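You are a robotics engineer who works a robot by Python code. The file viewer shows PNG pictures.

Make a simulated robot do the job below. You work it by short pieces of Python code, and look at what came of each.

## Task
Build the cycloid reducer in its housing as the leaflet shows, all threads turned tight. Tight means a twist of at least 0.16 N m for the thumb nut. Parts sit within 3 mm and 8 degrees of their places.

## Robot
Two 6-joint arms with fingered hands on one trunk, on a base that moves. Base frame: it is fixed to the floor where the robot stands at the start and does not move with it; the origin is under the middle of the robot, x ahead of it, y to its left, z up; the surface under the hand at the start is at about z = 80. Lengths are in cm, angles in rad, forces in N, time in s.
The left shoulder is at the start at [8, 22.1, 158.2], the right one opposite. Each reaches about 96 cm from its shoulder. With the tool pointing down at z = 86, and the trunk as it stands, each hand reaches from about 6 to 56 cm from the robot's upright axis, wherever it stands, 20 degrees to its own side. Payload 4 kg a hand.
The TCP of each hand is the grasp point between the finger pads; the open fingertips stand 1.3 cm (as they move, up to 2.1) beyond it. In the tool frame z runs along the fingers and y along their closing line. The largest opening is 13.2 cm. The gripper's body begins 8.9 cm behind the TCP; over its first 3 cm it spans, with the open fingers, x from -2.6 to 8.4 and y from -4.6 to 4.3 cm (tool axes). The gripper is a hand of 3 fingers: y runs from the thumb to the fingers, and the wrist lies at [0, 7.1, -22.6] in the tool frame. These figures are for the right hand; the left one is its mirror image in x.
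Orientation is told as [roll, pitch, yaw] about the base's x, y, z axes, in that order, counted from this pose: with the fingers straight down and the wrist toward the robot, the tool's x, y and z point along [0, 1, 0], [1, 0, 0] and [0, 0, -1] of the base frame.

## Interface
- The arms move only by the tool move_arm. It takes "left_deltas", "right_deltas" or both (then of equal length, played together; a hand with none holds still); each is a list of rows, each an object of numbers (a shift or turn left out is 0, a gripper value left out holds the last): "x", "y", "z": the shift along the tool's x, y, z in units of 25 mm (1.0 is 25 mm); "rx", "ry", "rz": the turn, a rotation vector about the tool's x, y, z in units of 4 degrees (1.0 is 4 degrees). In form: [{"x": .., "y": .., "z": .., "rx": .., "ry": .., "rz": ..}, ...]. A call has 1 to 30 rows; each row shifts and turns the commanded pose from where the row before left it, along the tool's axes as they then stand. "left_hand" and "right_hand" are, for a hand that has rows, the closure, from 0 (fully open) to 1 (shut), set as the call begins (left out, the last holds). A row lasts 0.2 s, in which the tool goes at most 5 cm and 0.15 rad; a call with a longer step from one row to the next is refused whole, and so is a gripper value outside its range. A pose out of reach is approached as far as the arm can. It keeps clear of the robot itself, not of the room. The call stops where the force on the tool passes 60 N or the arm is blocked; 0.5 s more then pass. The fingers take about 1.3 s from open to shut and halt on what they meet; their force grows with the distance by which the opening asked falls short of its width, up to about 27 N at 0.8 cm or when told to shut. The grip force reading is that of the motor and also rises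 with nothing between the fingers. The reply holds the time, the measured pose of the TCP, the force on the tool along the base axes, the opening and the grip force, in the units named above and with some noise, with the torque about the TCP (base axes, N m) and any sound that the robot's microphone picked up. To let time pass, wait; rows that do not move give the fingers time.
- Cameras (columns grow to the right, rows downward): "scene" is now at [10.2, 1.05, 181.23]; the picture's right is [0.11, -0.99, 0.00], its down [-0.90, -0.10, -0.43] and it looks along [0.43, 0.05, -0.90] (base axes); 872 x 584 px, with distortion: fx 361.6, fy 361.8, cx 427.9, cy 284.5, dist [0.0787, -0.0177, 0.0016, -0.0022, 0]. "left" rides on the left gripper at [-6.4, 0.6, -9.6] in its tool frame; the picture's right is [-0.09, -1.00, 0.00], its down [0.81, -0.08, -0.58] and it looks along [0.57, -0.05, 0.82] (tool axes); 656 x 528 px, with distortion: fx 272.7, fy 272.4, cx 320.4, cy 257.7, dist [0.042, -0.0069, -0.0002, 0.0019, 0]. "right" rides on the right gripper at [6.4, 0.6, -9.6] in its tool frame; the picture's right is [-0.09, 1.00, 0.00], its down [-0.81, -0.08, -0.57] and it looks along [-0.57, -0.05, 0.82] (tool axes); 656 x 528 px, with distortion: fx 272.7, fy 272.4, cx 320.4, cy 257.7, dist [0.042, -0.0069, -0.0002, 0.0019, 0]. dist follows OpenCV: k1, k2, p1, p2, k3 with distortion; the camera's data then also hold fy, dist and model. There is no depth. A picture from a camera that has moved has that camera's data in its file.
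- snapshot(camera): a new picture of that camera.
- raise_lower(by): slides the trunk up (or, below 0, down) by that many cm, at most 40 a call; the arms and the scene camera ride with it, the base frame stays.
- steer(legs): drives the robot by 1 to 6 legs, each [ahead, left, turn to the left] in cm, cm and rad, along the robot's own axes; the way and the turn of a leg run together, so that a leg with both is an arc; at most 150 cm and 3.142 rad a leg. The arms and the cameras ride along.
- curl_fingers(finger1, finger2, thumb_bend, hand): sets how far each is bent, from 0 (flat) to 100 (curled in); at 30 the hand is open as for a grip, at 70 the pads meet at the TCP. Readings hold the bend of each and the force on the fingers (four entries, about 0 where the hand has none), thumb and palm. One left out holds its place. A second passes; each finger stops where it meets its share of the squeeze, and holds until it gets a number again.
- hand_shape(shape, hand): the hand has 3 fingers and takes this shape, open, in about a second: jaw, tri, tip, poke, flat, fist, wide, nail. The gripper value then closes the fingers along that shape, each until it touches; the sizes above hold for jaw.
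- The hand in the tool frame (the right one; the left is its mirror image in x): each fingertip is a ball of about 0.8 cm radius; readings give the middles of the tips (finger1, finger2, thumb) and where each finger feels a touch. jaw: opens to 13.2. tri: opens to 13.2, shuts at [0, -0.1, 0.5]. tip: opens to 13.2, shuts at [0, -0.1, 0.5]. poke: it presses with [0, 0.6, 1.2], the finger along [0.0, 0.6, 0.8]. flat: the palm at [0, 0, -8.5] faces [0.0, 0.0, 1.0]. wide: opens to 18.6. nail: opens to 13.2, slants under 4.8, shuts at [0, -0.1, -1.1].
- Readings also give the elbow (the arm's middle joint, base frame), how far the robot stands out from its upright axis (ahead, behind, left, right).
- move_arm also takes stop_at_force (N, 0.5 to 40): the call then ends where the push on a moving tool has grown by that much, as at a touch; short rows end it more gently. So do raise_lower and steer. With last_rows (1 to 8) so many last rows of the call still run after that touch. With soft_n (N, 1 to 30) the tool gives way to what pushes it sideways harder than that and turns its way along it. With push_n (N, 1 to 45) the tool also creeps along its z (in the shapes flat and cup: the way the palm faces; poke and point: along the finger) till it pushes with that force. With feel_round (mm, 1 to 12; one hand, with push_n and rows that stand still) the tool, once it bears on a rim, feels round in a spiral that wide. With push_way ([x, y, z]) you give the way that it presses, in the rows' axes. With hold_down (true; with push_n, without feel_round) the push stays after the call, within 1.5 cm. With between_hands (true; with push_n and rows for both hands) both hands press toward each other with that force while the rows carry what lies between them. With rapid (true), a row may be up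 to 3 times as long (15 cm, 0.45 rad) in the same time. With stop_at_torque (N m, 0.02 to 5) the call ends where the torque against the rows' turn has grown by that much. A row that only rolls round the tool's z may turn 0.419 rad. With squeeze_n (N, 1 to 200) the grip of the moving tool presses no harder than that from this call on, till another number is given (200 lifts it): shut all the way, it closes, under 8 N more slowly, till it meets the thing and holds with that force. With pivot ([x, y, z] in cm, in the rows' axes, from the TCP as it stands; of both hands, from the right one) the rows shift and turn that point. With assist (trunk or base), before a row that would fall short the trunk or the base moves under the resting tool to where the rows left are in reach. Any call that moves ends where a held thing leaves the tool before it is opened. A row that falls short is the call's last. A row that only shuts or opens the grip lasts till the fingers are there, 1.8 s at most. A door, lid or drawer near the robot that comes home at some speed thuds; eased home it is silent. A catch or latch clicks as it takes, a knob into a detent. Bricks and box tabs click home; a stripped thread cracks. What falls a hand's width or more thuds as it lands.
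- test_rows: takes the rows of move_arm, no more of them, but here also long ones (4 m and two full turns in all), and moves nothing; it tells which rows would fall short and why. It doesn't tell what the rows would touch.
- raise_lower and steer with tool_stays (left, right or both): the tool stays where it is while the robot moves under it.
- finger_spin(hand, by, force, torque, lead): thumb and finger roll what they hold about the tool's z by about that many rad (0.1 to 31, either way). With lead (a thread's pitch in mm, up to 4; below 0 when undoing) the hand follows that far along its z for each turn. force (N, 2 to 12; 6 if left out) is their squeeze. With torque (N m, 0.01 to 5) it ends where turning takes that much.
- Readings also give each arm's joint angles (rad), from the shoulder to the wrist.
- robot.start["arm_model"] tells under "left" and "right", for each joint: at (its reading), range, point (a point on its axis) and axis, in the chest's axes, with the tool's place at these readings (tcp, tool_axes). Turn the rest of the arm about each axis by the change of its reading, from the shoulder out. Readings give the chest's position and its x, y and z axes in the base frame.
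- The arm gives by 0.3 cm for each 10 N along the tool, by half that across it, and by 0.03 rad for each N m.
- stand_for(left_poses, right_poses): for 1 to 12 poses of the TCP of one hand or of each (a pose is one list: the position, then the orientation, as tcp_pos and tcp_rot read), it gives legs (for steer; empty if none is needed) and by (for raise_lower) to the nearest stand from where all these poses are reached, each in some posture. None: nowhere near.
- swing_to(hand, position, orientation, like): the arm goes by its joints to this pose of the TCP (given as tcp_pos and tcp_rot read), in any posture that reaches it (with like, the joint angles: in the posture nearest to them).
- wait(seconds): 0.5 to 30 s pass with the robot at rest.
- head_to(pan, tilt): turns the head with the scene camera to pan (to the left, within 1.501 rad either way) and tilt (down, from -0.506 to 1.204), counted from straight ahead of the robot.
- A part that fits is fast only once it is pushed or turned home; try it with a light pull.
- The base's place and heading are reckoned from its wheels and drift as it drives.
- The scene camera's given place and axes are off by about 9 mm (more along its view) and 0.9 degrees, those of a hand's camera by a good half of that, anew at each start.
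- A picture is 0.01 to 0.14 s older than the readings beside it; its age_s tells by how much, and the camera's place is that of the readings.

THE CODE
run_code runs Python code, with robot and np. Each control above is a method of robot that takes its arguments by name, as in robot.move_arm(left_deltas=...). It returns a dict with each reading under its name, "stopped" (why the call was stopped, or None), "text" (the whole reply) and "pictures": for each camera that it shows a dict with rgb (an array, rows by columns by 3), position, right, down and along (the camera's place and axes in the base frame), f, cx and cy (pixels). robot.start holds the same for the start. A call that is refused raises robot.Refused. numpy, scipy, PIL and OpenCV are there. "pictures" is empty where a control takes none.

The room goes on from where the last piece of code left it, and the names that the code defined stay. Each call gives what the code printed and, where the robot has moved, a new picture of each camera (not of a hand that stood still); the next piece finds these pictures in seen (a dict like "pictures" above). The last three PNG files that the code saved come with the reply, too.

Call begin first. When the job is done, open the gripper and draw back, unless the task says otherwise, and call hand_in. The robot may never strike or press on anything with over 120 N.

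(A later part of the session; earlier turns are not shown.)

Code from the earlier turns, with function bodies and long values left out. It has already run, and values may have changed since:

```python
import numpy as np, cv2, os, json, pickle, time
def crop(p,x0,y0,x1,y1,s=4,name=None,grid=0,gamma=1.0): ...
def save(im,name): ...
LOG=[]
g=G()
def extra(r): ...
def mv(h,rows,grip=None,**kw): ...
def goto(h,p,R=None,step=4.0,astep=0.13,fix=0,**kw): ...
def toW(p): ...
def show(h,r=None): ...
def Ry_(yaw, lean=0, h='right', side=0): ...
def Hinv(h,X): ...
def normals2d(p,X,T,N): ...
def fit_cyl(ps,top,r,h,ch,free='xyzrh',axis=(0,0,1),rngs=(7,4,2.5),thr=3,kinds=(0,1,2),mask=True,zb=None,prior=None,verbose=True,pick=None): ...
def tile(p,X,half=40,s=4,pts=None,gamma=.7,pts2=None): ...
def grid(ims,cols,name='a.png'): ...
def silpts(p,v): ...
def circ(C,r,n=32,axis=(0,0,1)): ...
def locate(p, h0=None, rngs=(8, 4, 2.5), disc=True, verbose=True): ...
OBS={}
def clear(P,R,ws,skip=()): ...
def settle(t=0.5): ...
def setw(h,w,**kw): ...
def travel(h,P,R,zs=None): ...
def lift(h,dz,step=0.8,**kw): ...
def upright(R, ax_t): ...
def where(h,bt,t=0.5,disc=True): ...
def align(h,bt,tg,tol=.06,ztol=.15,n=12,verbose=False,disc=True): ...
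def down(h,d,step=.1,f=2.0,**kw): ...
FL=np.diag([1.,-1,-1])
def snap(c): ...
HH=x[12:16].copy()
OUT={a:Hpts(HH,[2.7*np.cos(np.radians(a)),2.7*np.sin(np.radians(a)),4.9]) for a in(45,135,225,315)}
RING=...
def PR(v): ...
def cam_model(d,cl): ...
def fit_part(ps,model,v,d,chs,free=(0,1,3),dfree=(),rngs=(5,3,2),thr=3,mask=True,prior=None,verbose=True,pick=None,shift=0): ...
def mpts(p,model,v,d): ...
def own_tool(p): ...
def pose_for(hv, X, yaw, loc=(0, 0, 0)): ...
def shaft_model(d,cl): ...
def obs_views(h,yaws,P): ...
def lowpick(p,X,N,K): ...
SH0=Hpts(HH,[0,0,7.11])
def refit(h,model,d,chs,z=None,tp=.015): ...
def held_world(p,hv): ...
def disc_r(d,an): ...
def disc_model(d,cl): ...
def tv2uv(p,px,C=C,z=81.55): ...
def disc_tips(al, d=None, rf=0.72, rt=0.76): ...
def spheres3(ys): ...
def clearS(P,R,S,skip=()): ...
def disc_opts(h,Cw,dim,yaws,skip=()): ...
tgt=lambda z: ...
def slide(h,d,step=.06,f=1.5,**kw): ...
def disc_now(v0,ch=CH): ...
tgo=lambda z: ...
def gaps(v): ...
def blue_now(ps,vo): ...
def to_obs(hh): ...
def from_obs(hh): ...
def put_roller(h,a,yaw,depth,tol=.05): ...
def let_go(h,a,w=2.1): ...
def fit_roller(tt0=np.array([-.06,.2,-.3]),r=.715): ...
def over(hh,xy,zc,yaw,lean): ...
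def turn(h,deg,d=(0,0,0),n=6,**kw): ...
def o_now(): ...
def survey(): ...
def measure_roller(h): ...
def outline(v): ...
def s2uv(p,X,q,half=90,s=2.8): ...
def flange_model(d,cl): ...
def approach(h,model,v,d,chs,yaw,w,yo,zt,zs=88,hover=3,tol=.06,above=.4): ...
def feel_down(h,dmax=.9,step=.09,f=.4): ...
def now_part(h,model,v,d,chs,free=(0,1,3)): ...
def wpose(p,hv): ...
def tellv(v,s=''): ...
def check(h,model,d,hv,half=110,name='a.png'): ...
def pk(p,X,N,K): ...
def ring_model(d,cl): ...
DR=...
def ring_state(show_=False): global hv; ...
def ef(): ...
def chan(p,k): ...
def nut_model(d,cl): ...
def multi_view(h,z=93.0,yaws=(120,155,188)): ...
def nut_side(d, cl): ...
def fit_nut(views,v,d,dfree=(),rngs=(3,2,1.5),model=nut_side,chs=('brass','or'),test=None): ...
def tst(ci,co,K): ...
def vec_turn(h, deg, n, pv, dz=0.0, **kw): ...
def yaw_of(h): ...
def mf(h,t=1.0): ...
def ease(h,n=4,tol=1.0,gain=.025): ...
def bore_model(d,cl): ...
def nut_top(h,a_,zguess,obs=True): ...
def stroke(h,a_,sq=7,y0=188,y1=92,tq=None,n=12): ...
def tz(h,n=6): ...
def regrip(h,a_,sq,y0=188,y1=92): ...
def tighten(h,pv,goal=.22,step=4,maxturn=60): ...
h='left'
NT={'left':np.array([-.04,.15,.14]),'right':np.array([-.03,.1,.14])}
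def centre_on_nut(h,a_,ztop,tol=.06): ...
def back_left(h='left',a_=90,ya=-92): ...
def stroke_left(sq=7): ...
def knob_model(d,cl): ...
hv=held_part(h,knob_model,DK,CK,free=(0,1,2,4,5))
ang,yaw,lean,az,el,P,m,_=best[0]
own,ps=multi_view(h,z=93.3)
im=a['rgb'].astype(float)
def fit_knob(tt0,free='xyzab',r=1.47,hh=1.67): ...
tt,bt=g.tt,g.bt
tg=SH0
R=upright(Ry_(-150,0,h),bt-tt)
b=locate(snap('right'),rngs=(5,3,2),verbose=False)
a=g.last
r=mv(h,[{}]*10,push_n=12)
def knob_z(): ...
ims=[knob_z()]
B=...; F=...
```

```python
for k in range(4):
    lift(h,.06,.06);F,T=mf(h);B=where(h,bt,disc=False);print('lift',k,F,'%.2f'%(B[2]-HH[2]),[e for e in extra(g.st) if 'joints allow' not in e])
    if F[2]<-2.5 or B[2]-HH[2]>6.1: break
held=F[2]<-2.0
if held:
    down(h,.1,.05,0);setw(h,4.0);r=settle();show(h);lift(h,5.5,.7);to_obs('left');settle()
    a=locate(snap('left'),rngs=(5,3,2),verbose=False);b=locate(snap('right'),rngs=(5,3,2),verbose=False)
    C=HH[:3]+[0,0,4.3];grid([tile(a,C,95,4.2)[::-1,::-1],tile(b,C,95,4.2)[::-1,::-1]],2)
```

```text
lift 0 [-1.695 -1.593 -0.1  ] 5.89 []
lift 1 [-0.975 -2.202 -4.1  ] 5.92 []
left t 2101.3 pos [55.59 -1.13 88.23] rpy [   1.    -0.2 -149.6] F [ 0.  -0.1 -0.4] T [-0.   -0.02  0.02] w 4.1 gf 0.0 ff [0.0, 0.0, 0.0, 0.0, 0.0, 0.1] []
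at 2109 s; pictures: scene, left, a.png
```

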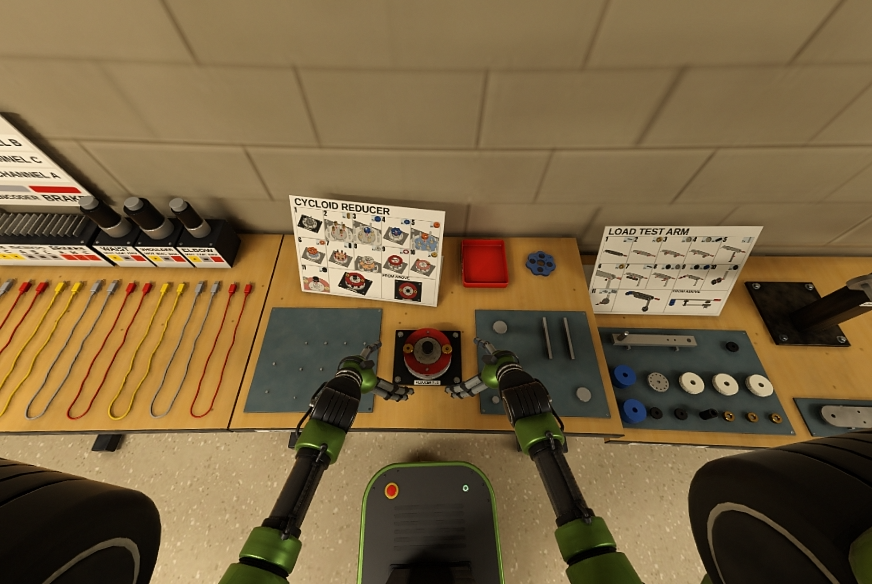

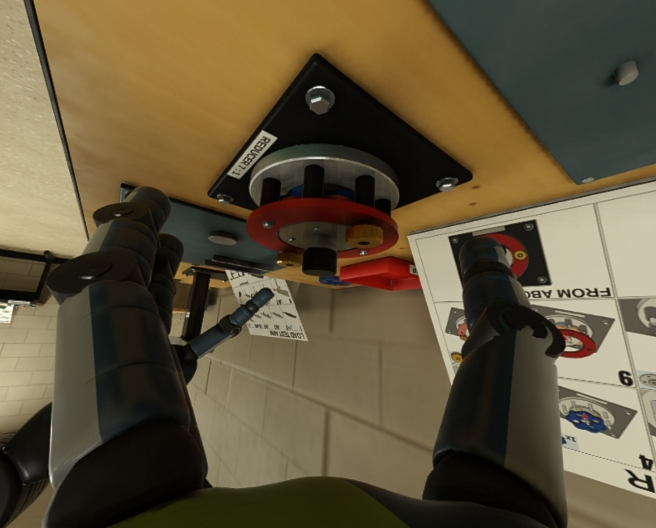

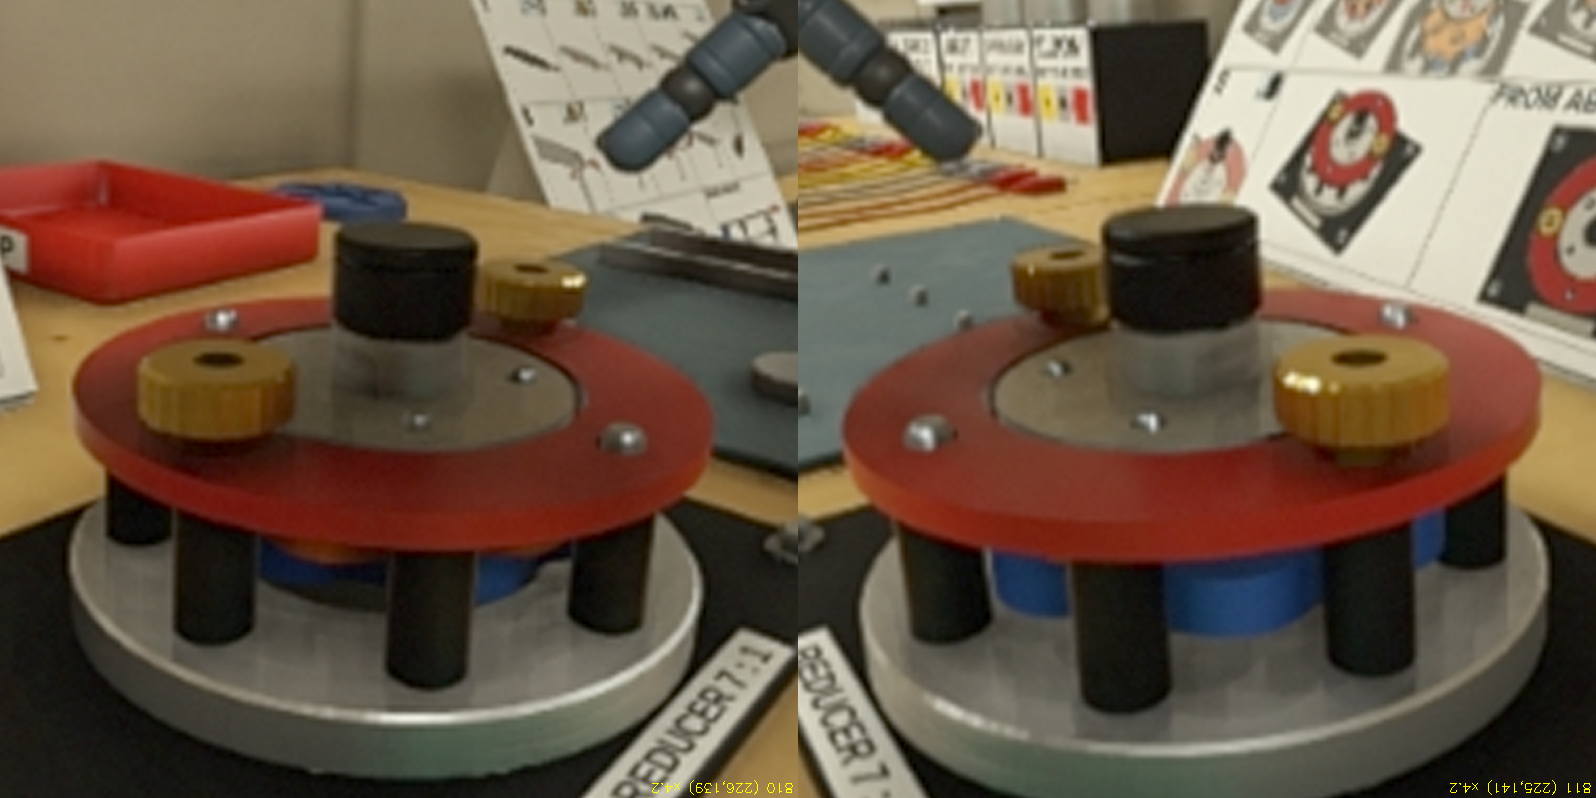

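```python
OBS['knobS']=(*SH0[:2],HH[2]+7.55,1.5)
from_obs('right');h='right';g.off=np.array([.03,.05,.02]);g.nz=HH[2]+6.22
R=Ry_(184,0,h);X=np.r_[RING[270][:2],g.nz]+g.off;P=X-R@NT[h]
print(clear(P,R,[1.8,3.2],['nut270','p270','redring','R270','flange']),clear(P,Ry_(168),[1.8,3.2],['nut270','p270','redring','R270','flange']))
travel(h,P+[0,0,4.5],R);setw(h,3.2);goto(h,P+[0,0,2],R,step=.8);settle();r=goto(h,P,R,step=.4,stop_at_force=3.5);settle()
g.nz=HH[2]+6.22;centre_on_nut(h,270,g.nz);t0=tz(h,6)[0]
mv(h,[{}],1.0,squeeze_n=16);settle(1.0);ease(h,3,1.5);print('free %.3f'%t0,g.st.get(h+'_touch'))
t=tighten(h,NT[h],goal=.215,maxturn=20)
setw(h,3.2);settle();show(h);lift(h,6,.6)
```

```text
(1.18, 'R225') (0.93, 'o225')
eased [0.705 0.751 0.5  ] [ 0.006  0.013 -0.01 ]
free -0.002 [[0.87, 1.1, 0.5], [-0.87, 1.13, 0.49], [-0.04, -1.2, 0.35]]
turned 4 Tz 0.117 +- 0.006 [ 0.723  1.676 -0.175] []
turned 8 Tz 0.201 +- 0.007 [ 0.227  2.488 -0.025] []
turned 10 Tz 0.249 +- 0.004 [0.554 2.409 0.   ] []
right t 2148.8 pos [55.16 -6.56 87.32] rpy [  0.1  -0.2 174.1] F [-0.3  0.1  0.7] T [ 0.   -0.01 -0.03] w 3.17 gf 0.1 ff [0.1, 0.0, 0.0, 0.0, 0.0, 0.0] []
at 2151 s; pictures: scene, right, a.png
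```

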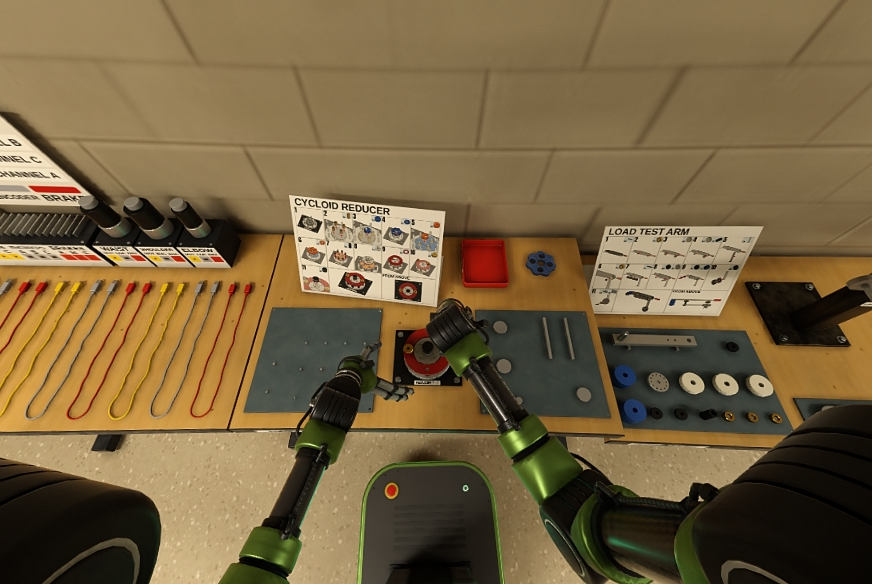

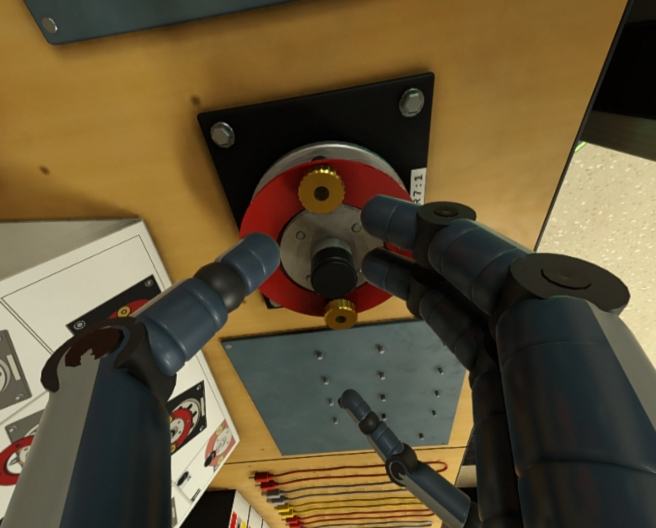

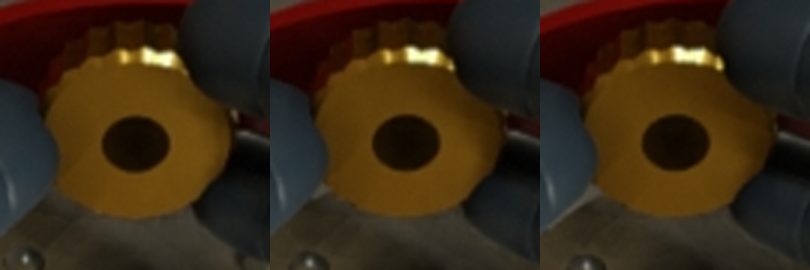

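```python
R=Ry_(177,0,h);P=np.r_[HH[:2]+g.off[:2],HH[2]+4.72+1.42];w=4.3
print(clear(P,R,[w],['flange','redring','sl45','sl135','sl225','sl315']))
travel(h,P+[0,0,5.5],R);setw(h,w);goto(h,P+[0,0,.5],R,step=.6,stop_at_force=3.5);settle();print(Hinv(HH,where(h,[0,0,0],disc=False)))
feel_down(h)
r=mv(h,[{}]*12,push_n=12);F,T=mf(h);print(extra(r),F,g.st.get(h+'_touch'),g.st[h+'_finger forces'],Hinv(HH,where(h,[0,0,0],disc=False)))
lift(h,7,.5);setw(h,13.2);settle();show(h)
a=locate(snap(h),rngs=(5,3,2),verbose=False,disc=False);b=locate(snap('left'),rngs=(5,3,2),verbose=False)
vr,_=fit_part([a,b],ring_model,np.r_[HH[:2],HH[2]+4.69,HH[3],0,0],DR,['redn','redn',None,None],(0,1,2,4,5),rngs=(3,2,1.5),verbose=False);tellv(vr,'ring')
C=HH[:3]+[0,0,4.7]
ko=np.vstack([circ(np.r_[SH0[:2],HH[2]+7.5],1.47,24)]+[circ(np.r_[RING[k][:2],HH[2]+6.22],.43,12) for k in(90,270)]+[circ(np.r_[HH[:2],HH[2]+4.72],3.7,36)])
grid([tile(a,C,130,3,pts=ko),tile(b,C,100,3.9,pts=ko)[::-1,::-1]],2)
```

```text
(0.39, 'o135')
[-0.094 -0.097  6.675]
touch [0.6, 0.4, 0.0, 0.0, 0.0, 0.1] [[1.28, 2.93, 1.48], [-1.1, 2.91, 1.5], None] z 87.05
["right joints allow a turn about the tool's z of: [5.585, -0.349]"] [-1.577 -2.29  10.5  ] [[1.18, 2.91, 1.49], [-1.2, 2.87, 1.33], [-0.02, -3.32, 1.53]] [7.0, 1.2, 0.0, 0.0, 3.0, 0.0] [-0.027 -0.071  6.071]
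right t 2173.6 pos [55.2  -1.39 93.56] rpy [ -0.1  -0.1 177. ] F [-0.   0.4 -0.4] T [-0.01  0.02 -0.01] w 13.22 gf 0.0 ff [0.0, 0.0, 0.0, 0.0, 0.1, 0.0] []
ring housing frame [0.024 0.111 4.696] yaw 0.00 tilt [-0.386  0.349]
at 2174 s; pictures: scene, right, a.png
```

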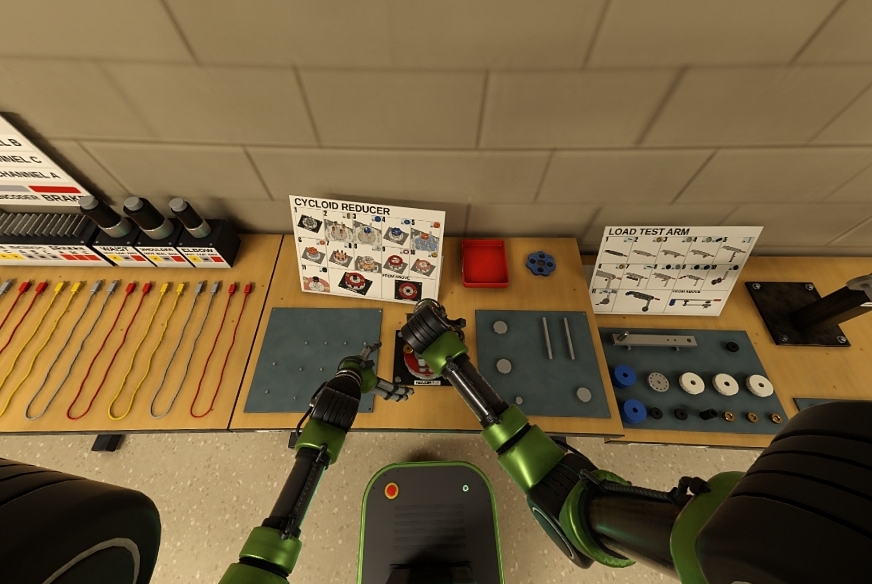

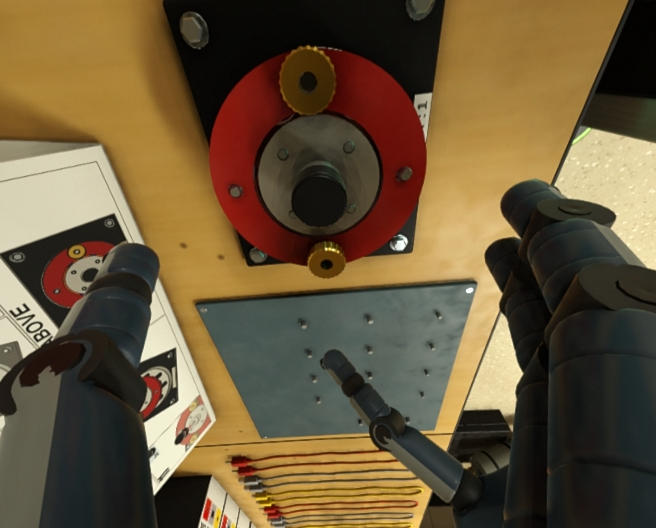

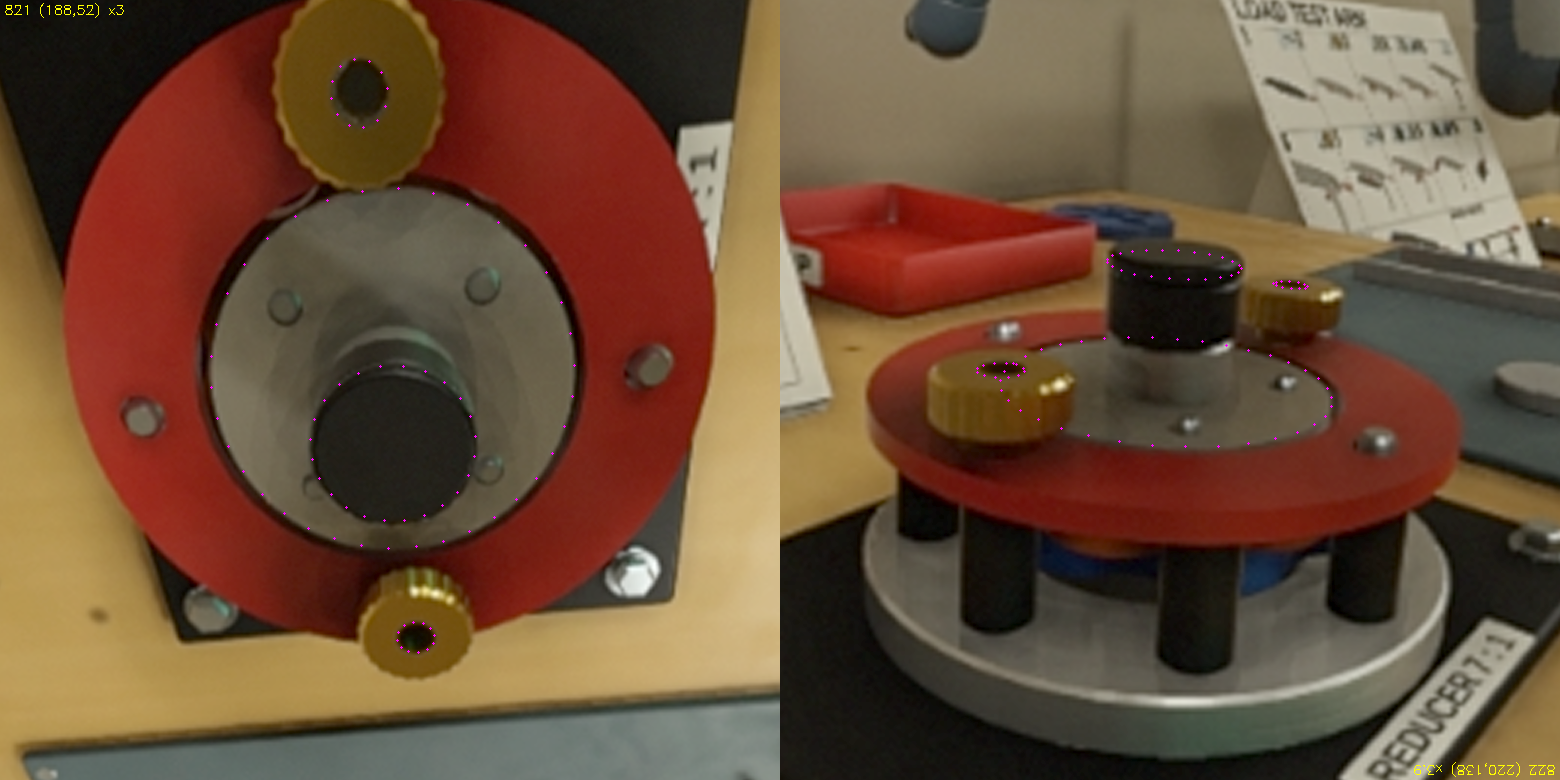

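```python
travel('right',[44,-24,100],Ry_(125,0,'right'),100)
from_obs('left');travel('left',[44,22,100],Ry_(-125,0,'left'),100);settle(3.0);show('left');show('right')
for r in LOG:
    hs=[l for l in r['text'].split('\n') if 'heard' in l]
    if hs: print(r['t'],hs)
print('max force',max((float(np.linalg.norm(r[k+'_ft_force'])),r['t'],k) for r in LOG for k in('left','right')))
print(set(r['stopped'].split(':')[1][:70] if ':' in r['stopped'] else r['stopped'] for r in LOG if r.get('stopped')))
p=snap('scene');save(crop(p,230,190,630,440,3.5),'a.png')
```

```text
left t 2184.2 pos [43.96 21.91 99.96] rpy [   0.    -0.1 -125. ] F [-0.2  0.2 -0.4] T [ 0.01 -0.01  0.  ] w 13.18 gf 0.0 ff [0.1, 0.0, 0.0, 0.1, 0.0, 0.0] []
right t 2184.2 pos [ 44.04 -24.17  99.91] rpy [ -0.3   0.2 124.9] F [ 0.2 -0.   0.6] T [ 0.01 -0.02 -0.05] w 13.22 gf 0.0 ff [0.1, 0.0, 0.0, 0.1, 0.1, 0.1] []
2078.7 ['heard: snap']
max force (12.884486796143648, 2078.7, 'left')
{' it sank and bears again, or is held from two sides; the commanded pos', ' the held thing left the tool; the commanded pose is now the measured ', ' the force on the tool changed by as much as was asked; the commanded '}
at 2184 s; pictures: scene, right, left, a.png
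```

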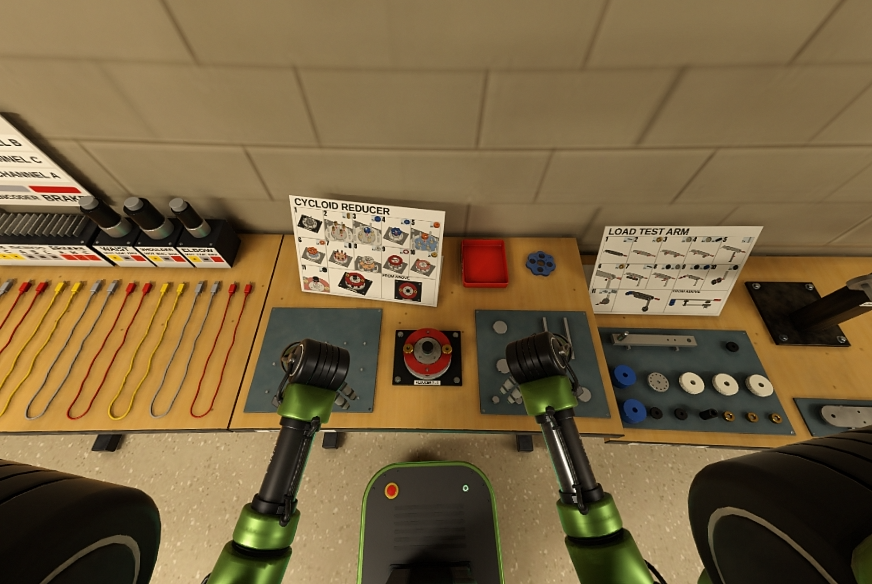

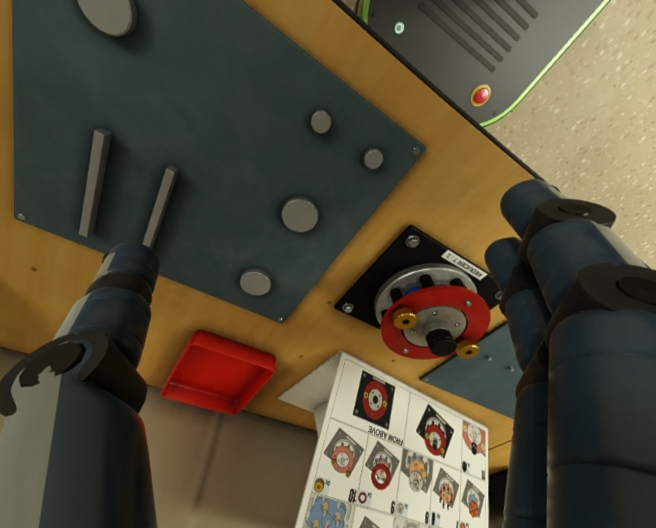

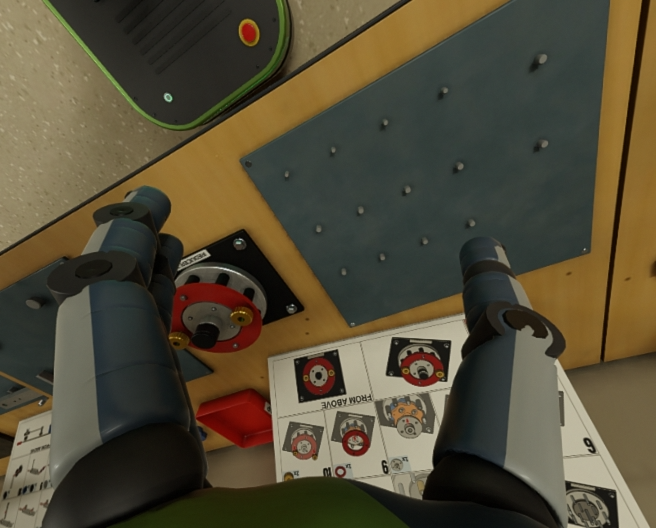

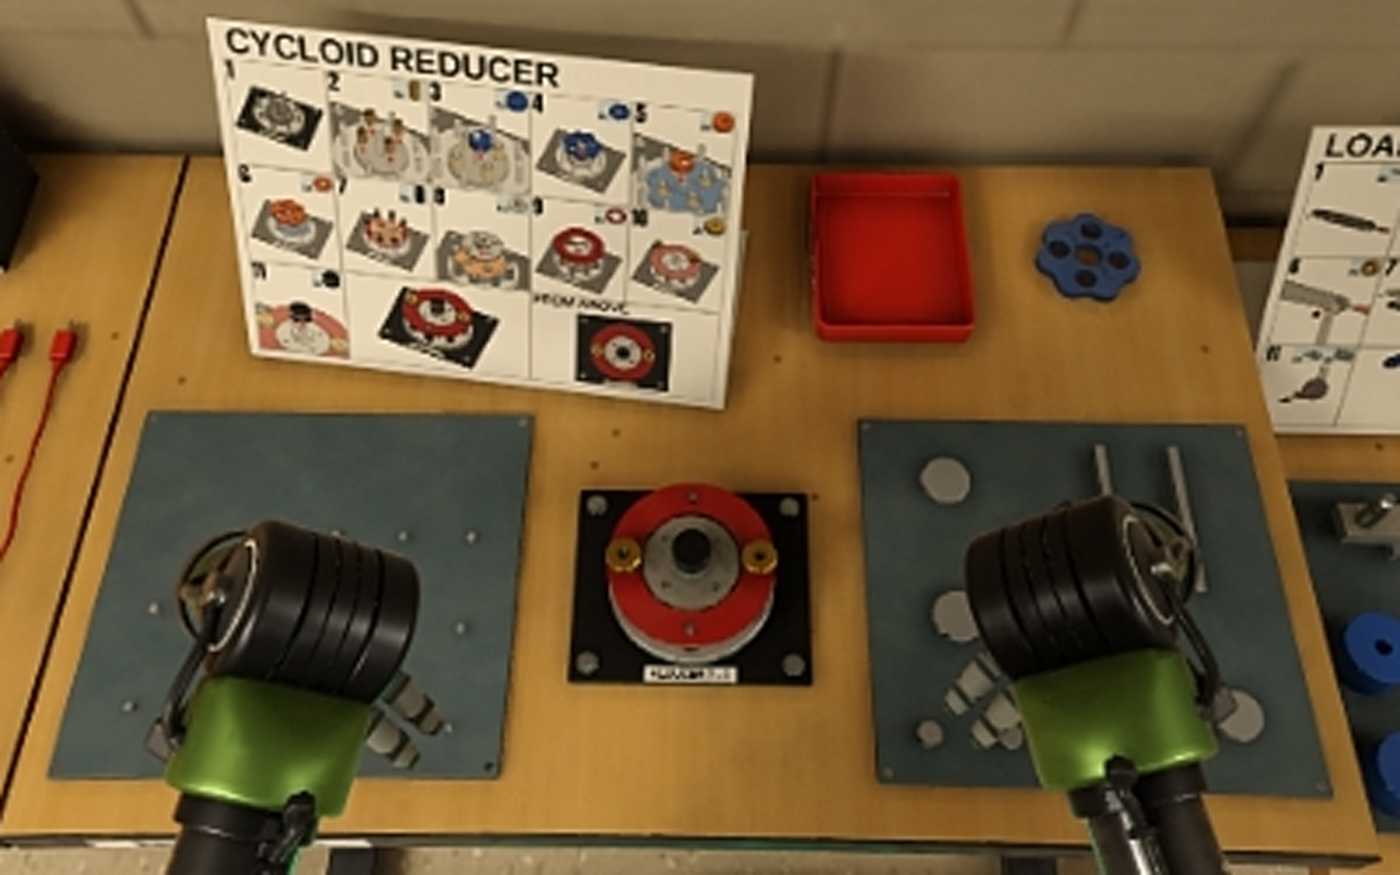

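```python
for i,r in enumerate(LOG):
    if r.get('stopped') and 'held thing left' in r['stopped']:
        print(r['t'],r['stopped'])
        for q in LOG[max(0,i-4):i+3]:
            print('  ',q['t'],[(k,np.round(Hinv(HH,toW(q[k+'_tcp_pos'])),1).tolist(),q[k+'_gripper_width'],q[k+'_finger forces']) for k in('left','right')])
print({k:np.round(Hinv(HH,OUT[k]),1).tolist() for k in OUT})
```

```text
194.4 stopped in row 1 (left hand): the held thing left the tool; the commanded pose is now the measured one
   191.2 [('left', [3.9, 43.1, 1.6], 3.02, [0.0, 0.1, 0.0, 0.1, 0.0, 0.1]), ('right', [-4.0, -26.7, 14.0], 13.13, [0.0, 0.0, 0.0, 0.0, 0.1, 0.1])]
   191.7 [('left', [3.9, 43.1, 1.6], 3.02, [0.0, 0.1, 0.0, 0.0, 0.1, 0.0]), ('right', [-4.0, -26.7, 14.0], 13.13, [0.1, 0.1, 0.0, 0.1, 0.0, 0.0])]
   191.9 [('left', [3.9, 43.1, 1.6], 3.02, [0.0, 0.0, 0.0, 0.1, 0.0, 0.0]), ('right', [-4.0, -26.7, 14.0], 13.13, [0.1, 0.0, 0.0, 0.1, 0.0, 0.1])]
   192.4 [('left', [3.9, 43.1, 1.6], 3.02, [0.0, 0.1, 0.1, 0.0, 0.0, 0.0]), ('right', [-4.0, -26.7, 14.0], 13.13, [0.1, 0.0, 0.0, 0.0, 0.0, 0.0])]
   194.4 [('left', [3.9, 43.3, 1.7], 1.26, [0.1, 0.0, 0.1, 0.1, 0.0, 0.1]), ('right', [-4.0, -26.7, 14.0], 13.13, [0.0, 0.0, 0.1, 0.0, 0.0, 0.1])]
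   195.6 [('left', [3.8, 43.3, 1.6], 0.07, [2.3, 1.9, 0.0, 0.0, 3.7, 0.0]), ('right', [-4.0, -26.7, 14.0], 13.13, [0.0, 0.0, 0.1, 0.1, 0.0, 0.0])]
   196.1 [('left', [3.9, 43.3, 1.7], 0.04, [2.3, 2.0, 0.0, 0.0, 3.5, 0.0]), ('right', [-4.0, -26.7, 14.0], 13.13, [0.0, 0.0, 0.0, 0.0, 0.0, 0.0])]
{45: [1.9, 1.9, 4.9], 135: [-1.9, 1.9, 4.9], 225: [-1.9, -1.9, 4.9], 315: [1.9, -1.9, 4.9]}
at 2184 s; pictures: none, as the robot has not moved
```

Request:
hand_in()

```text
Handed in.
```

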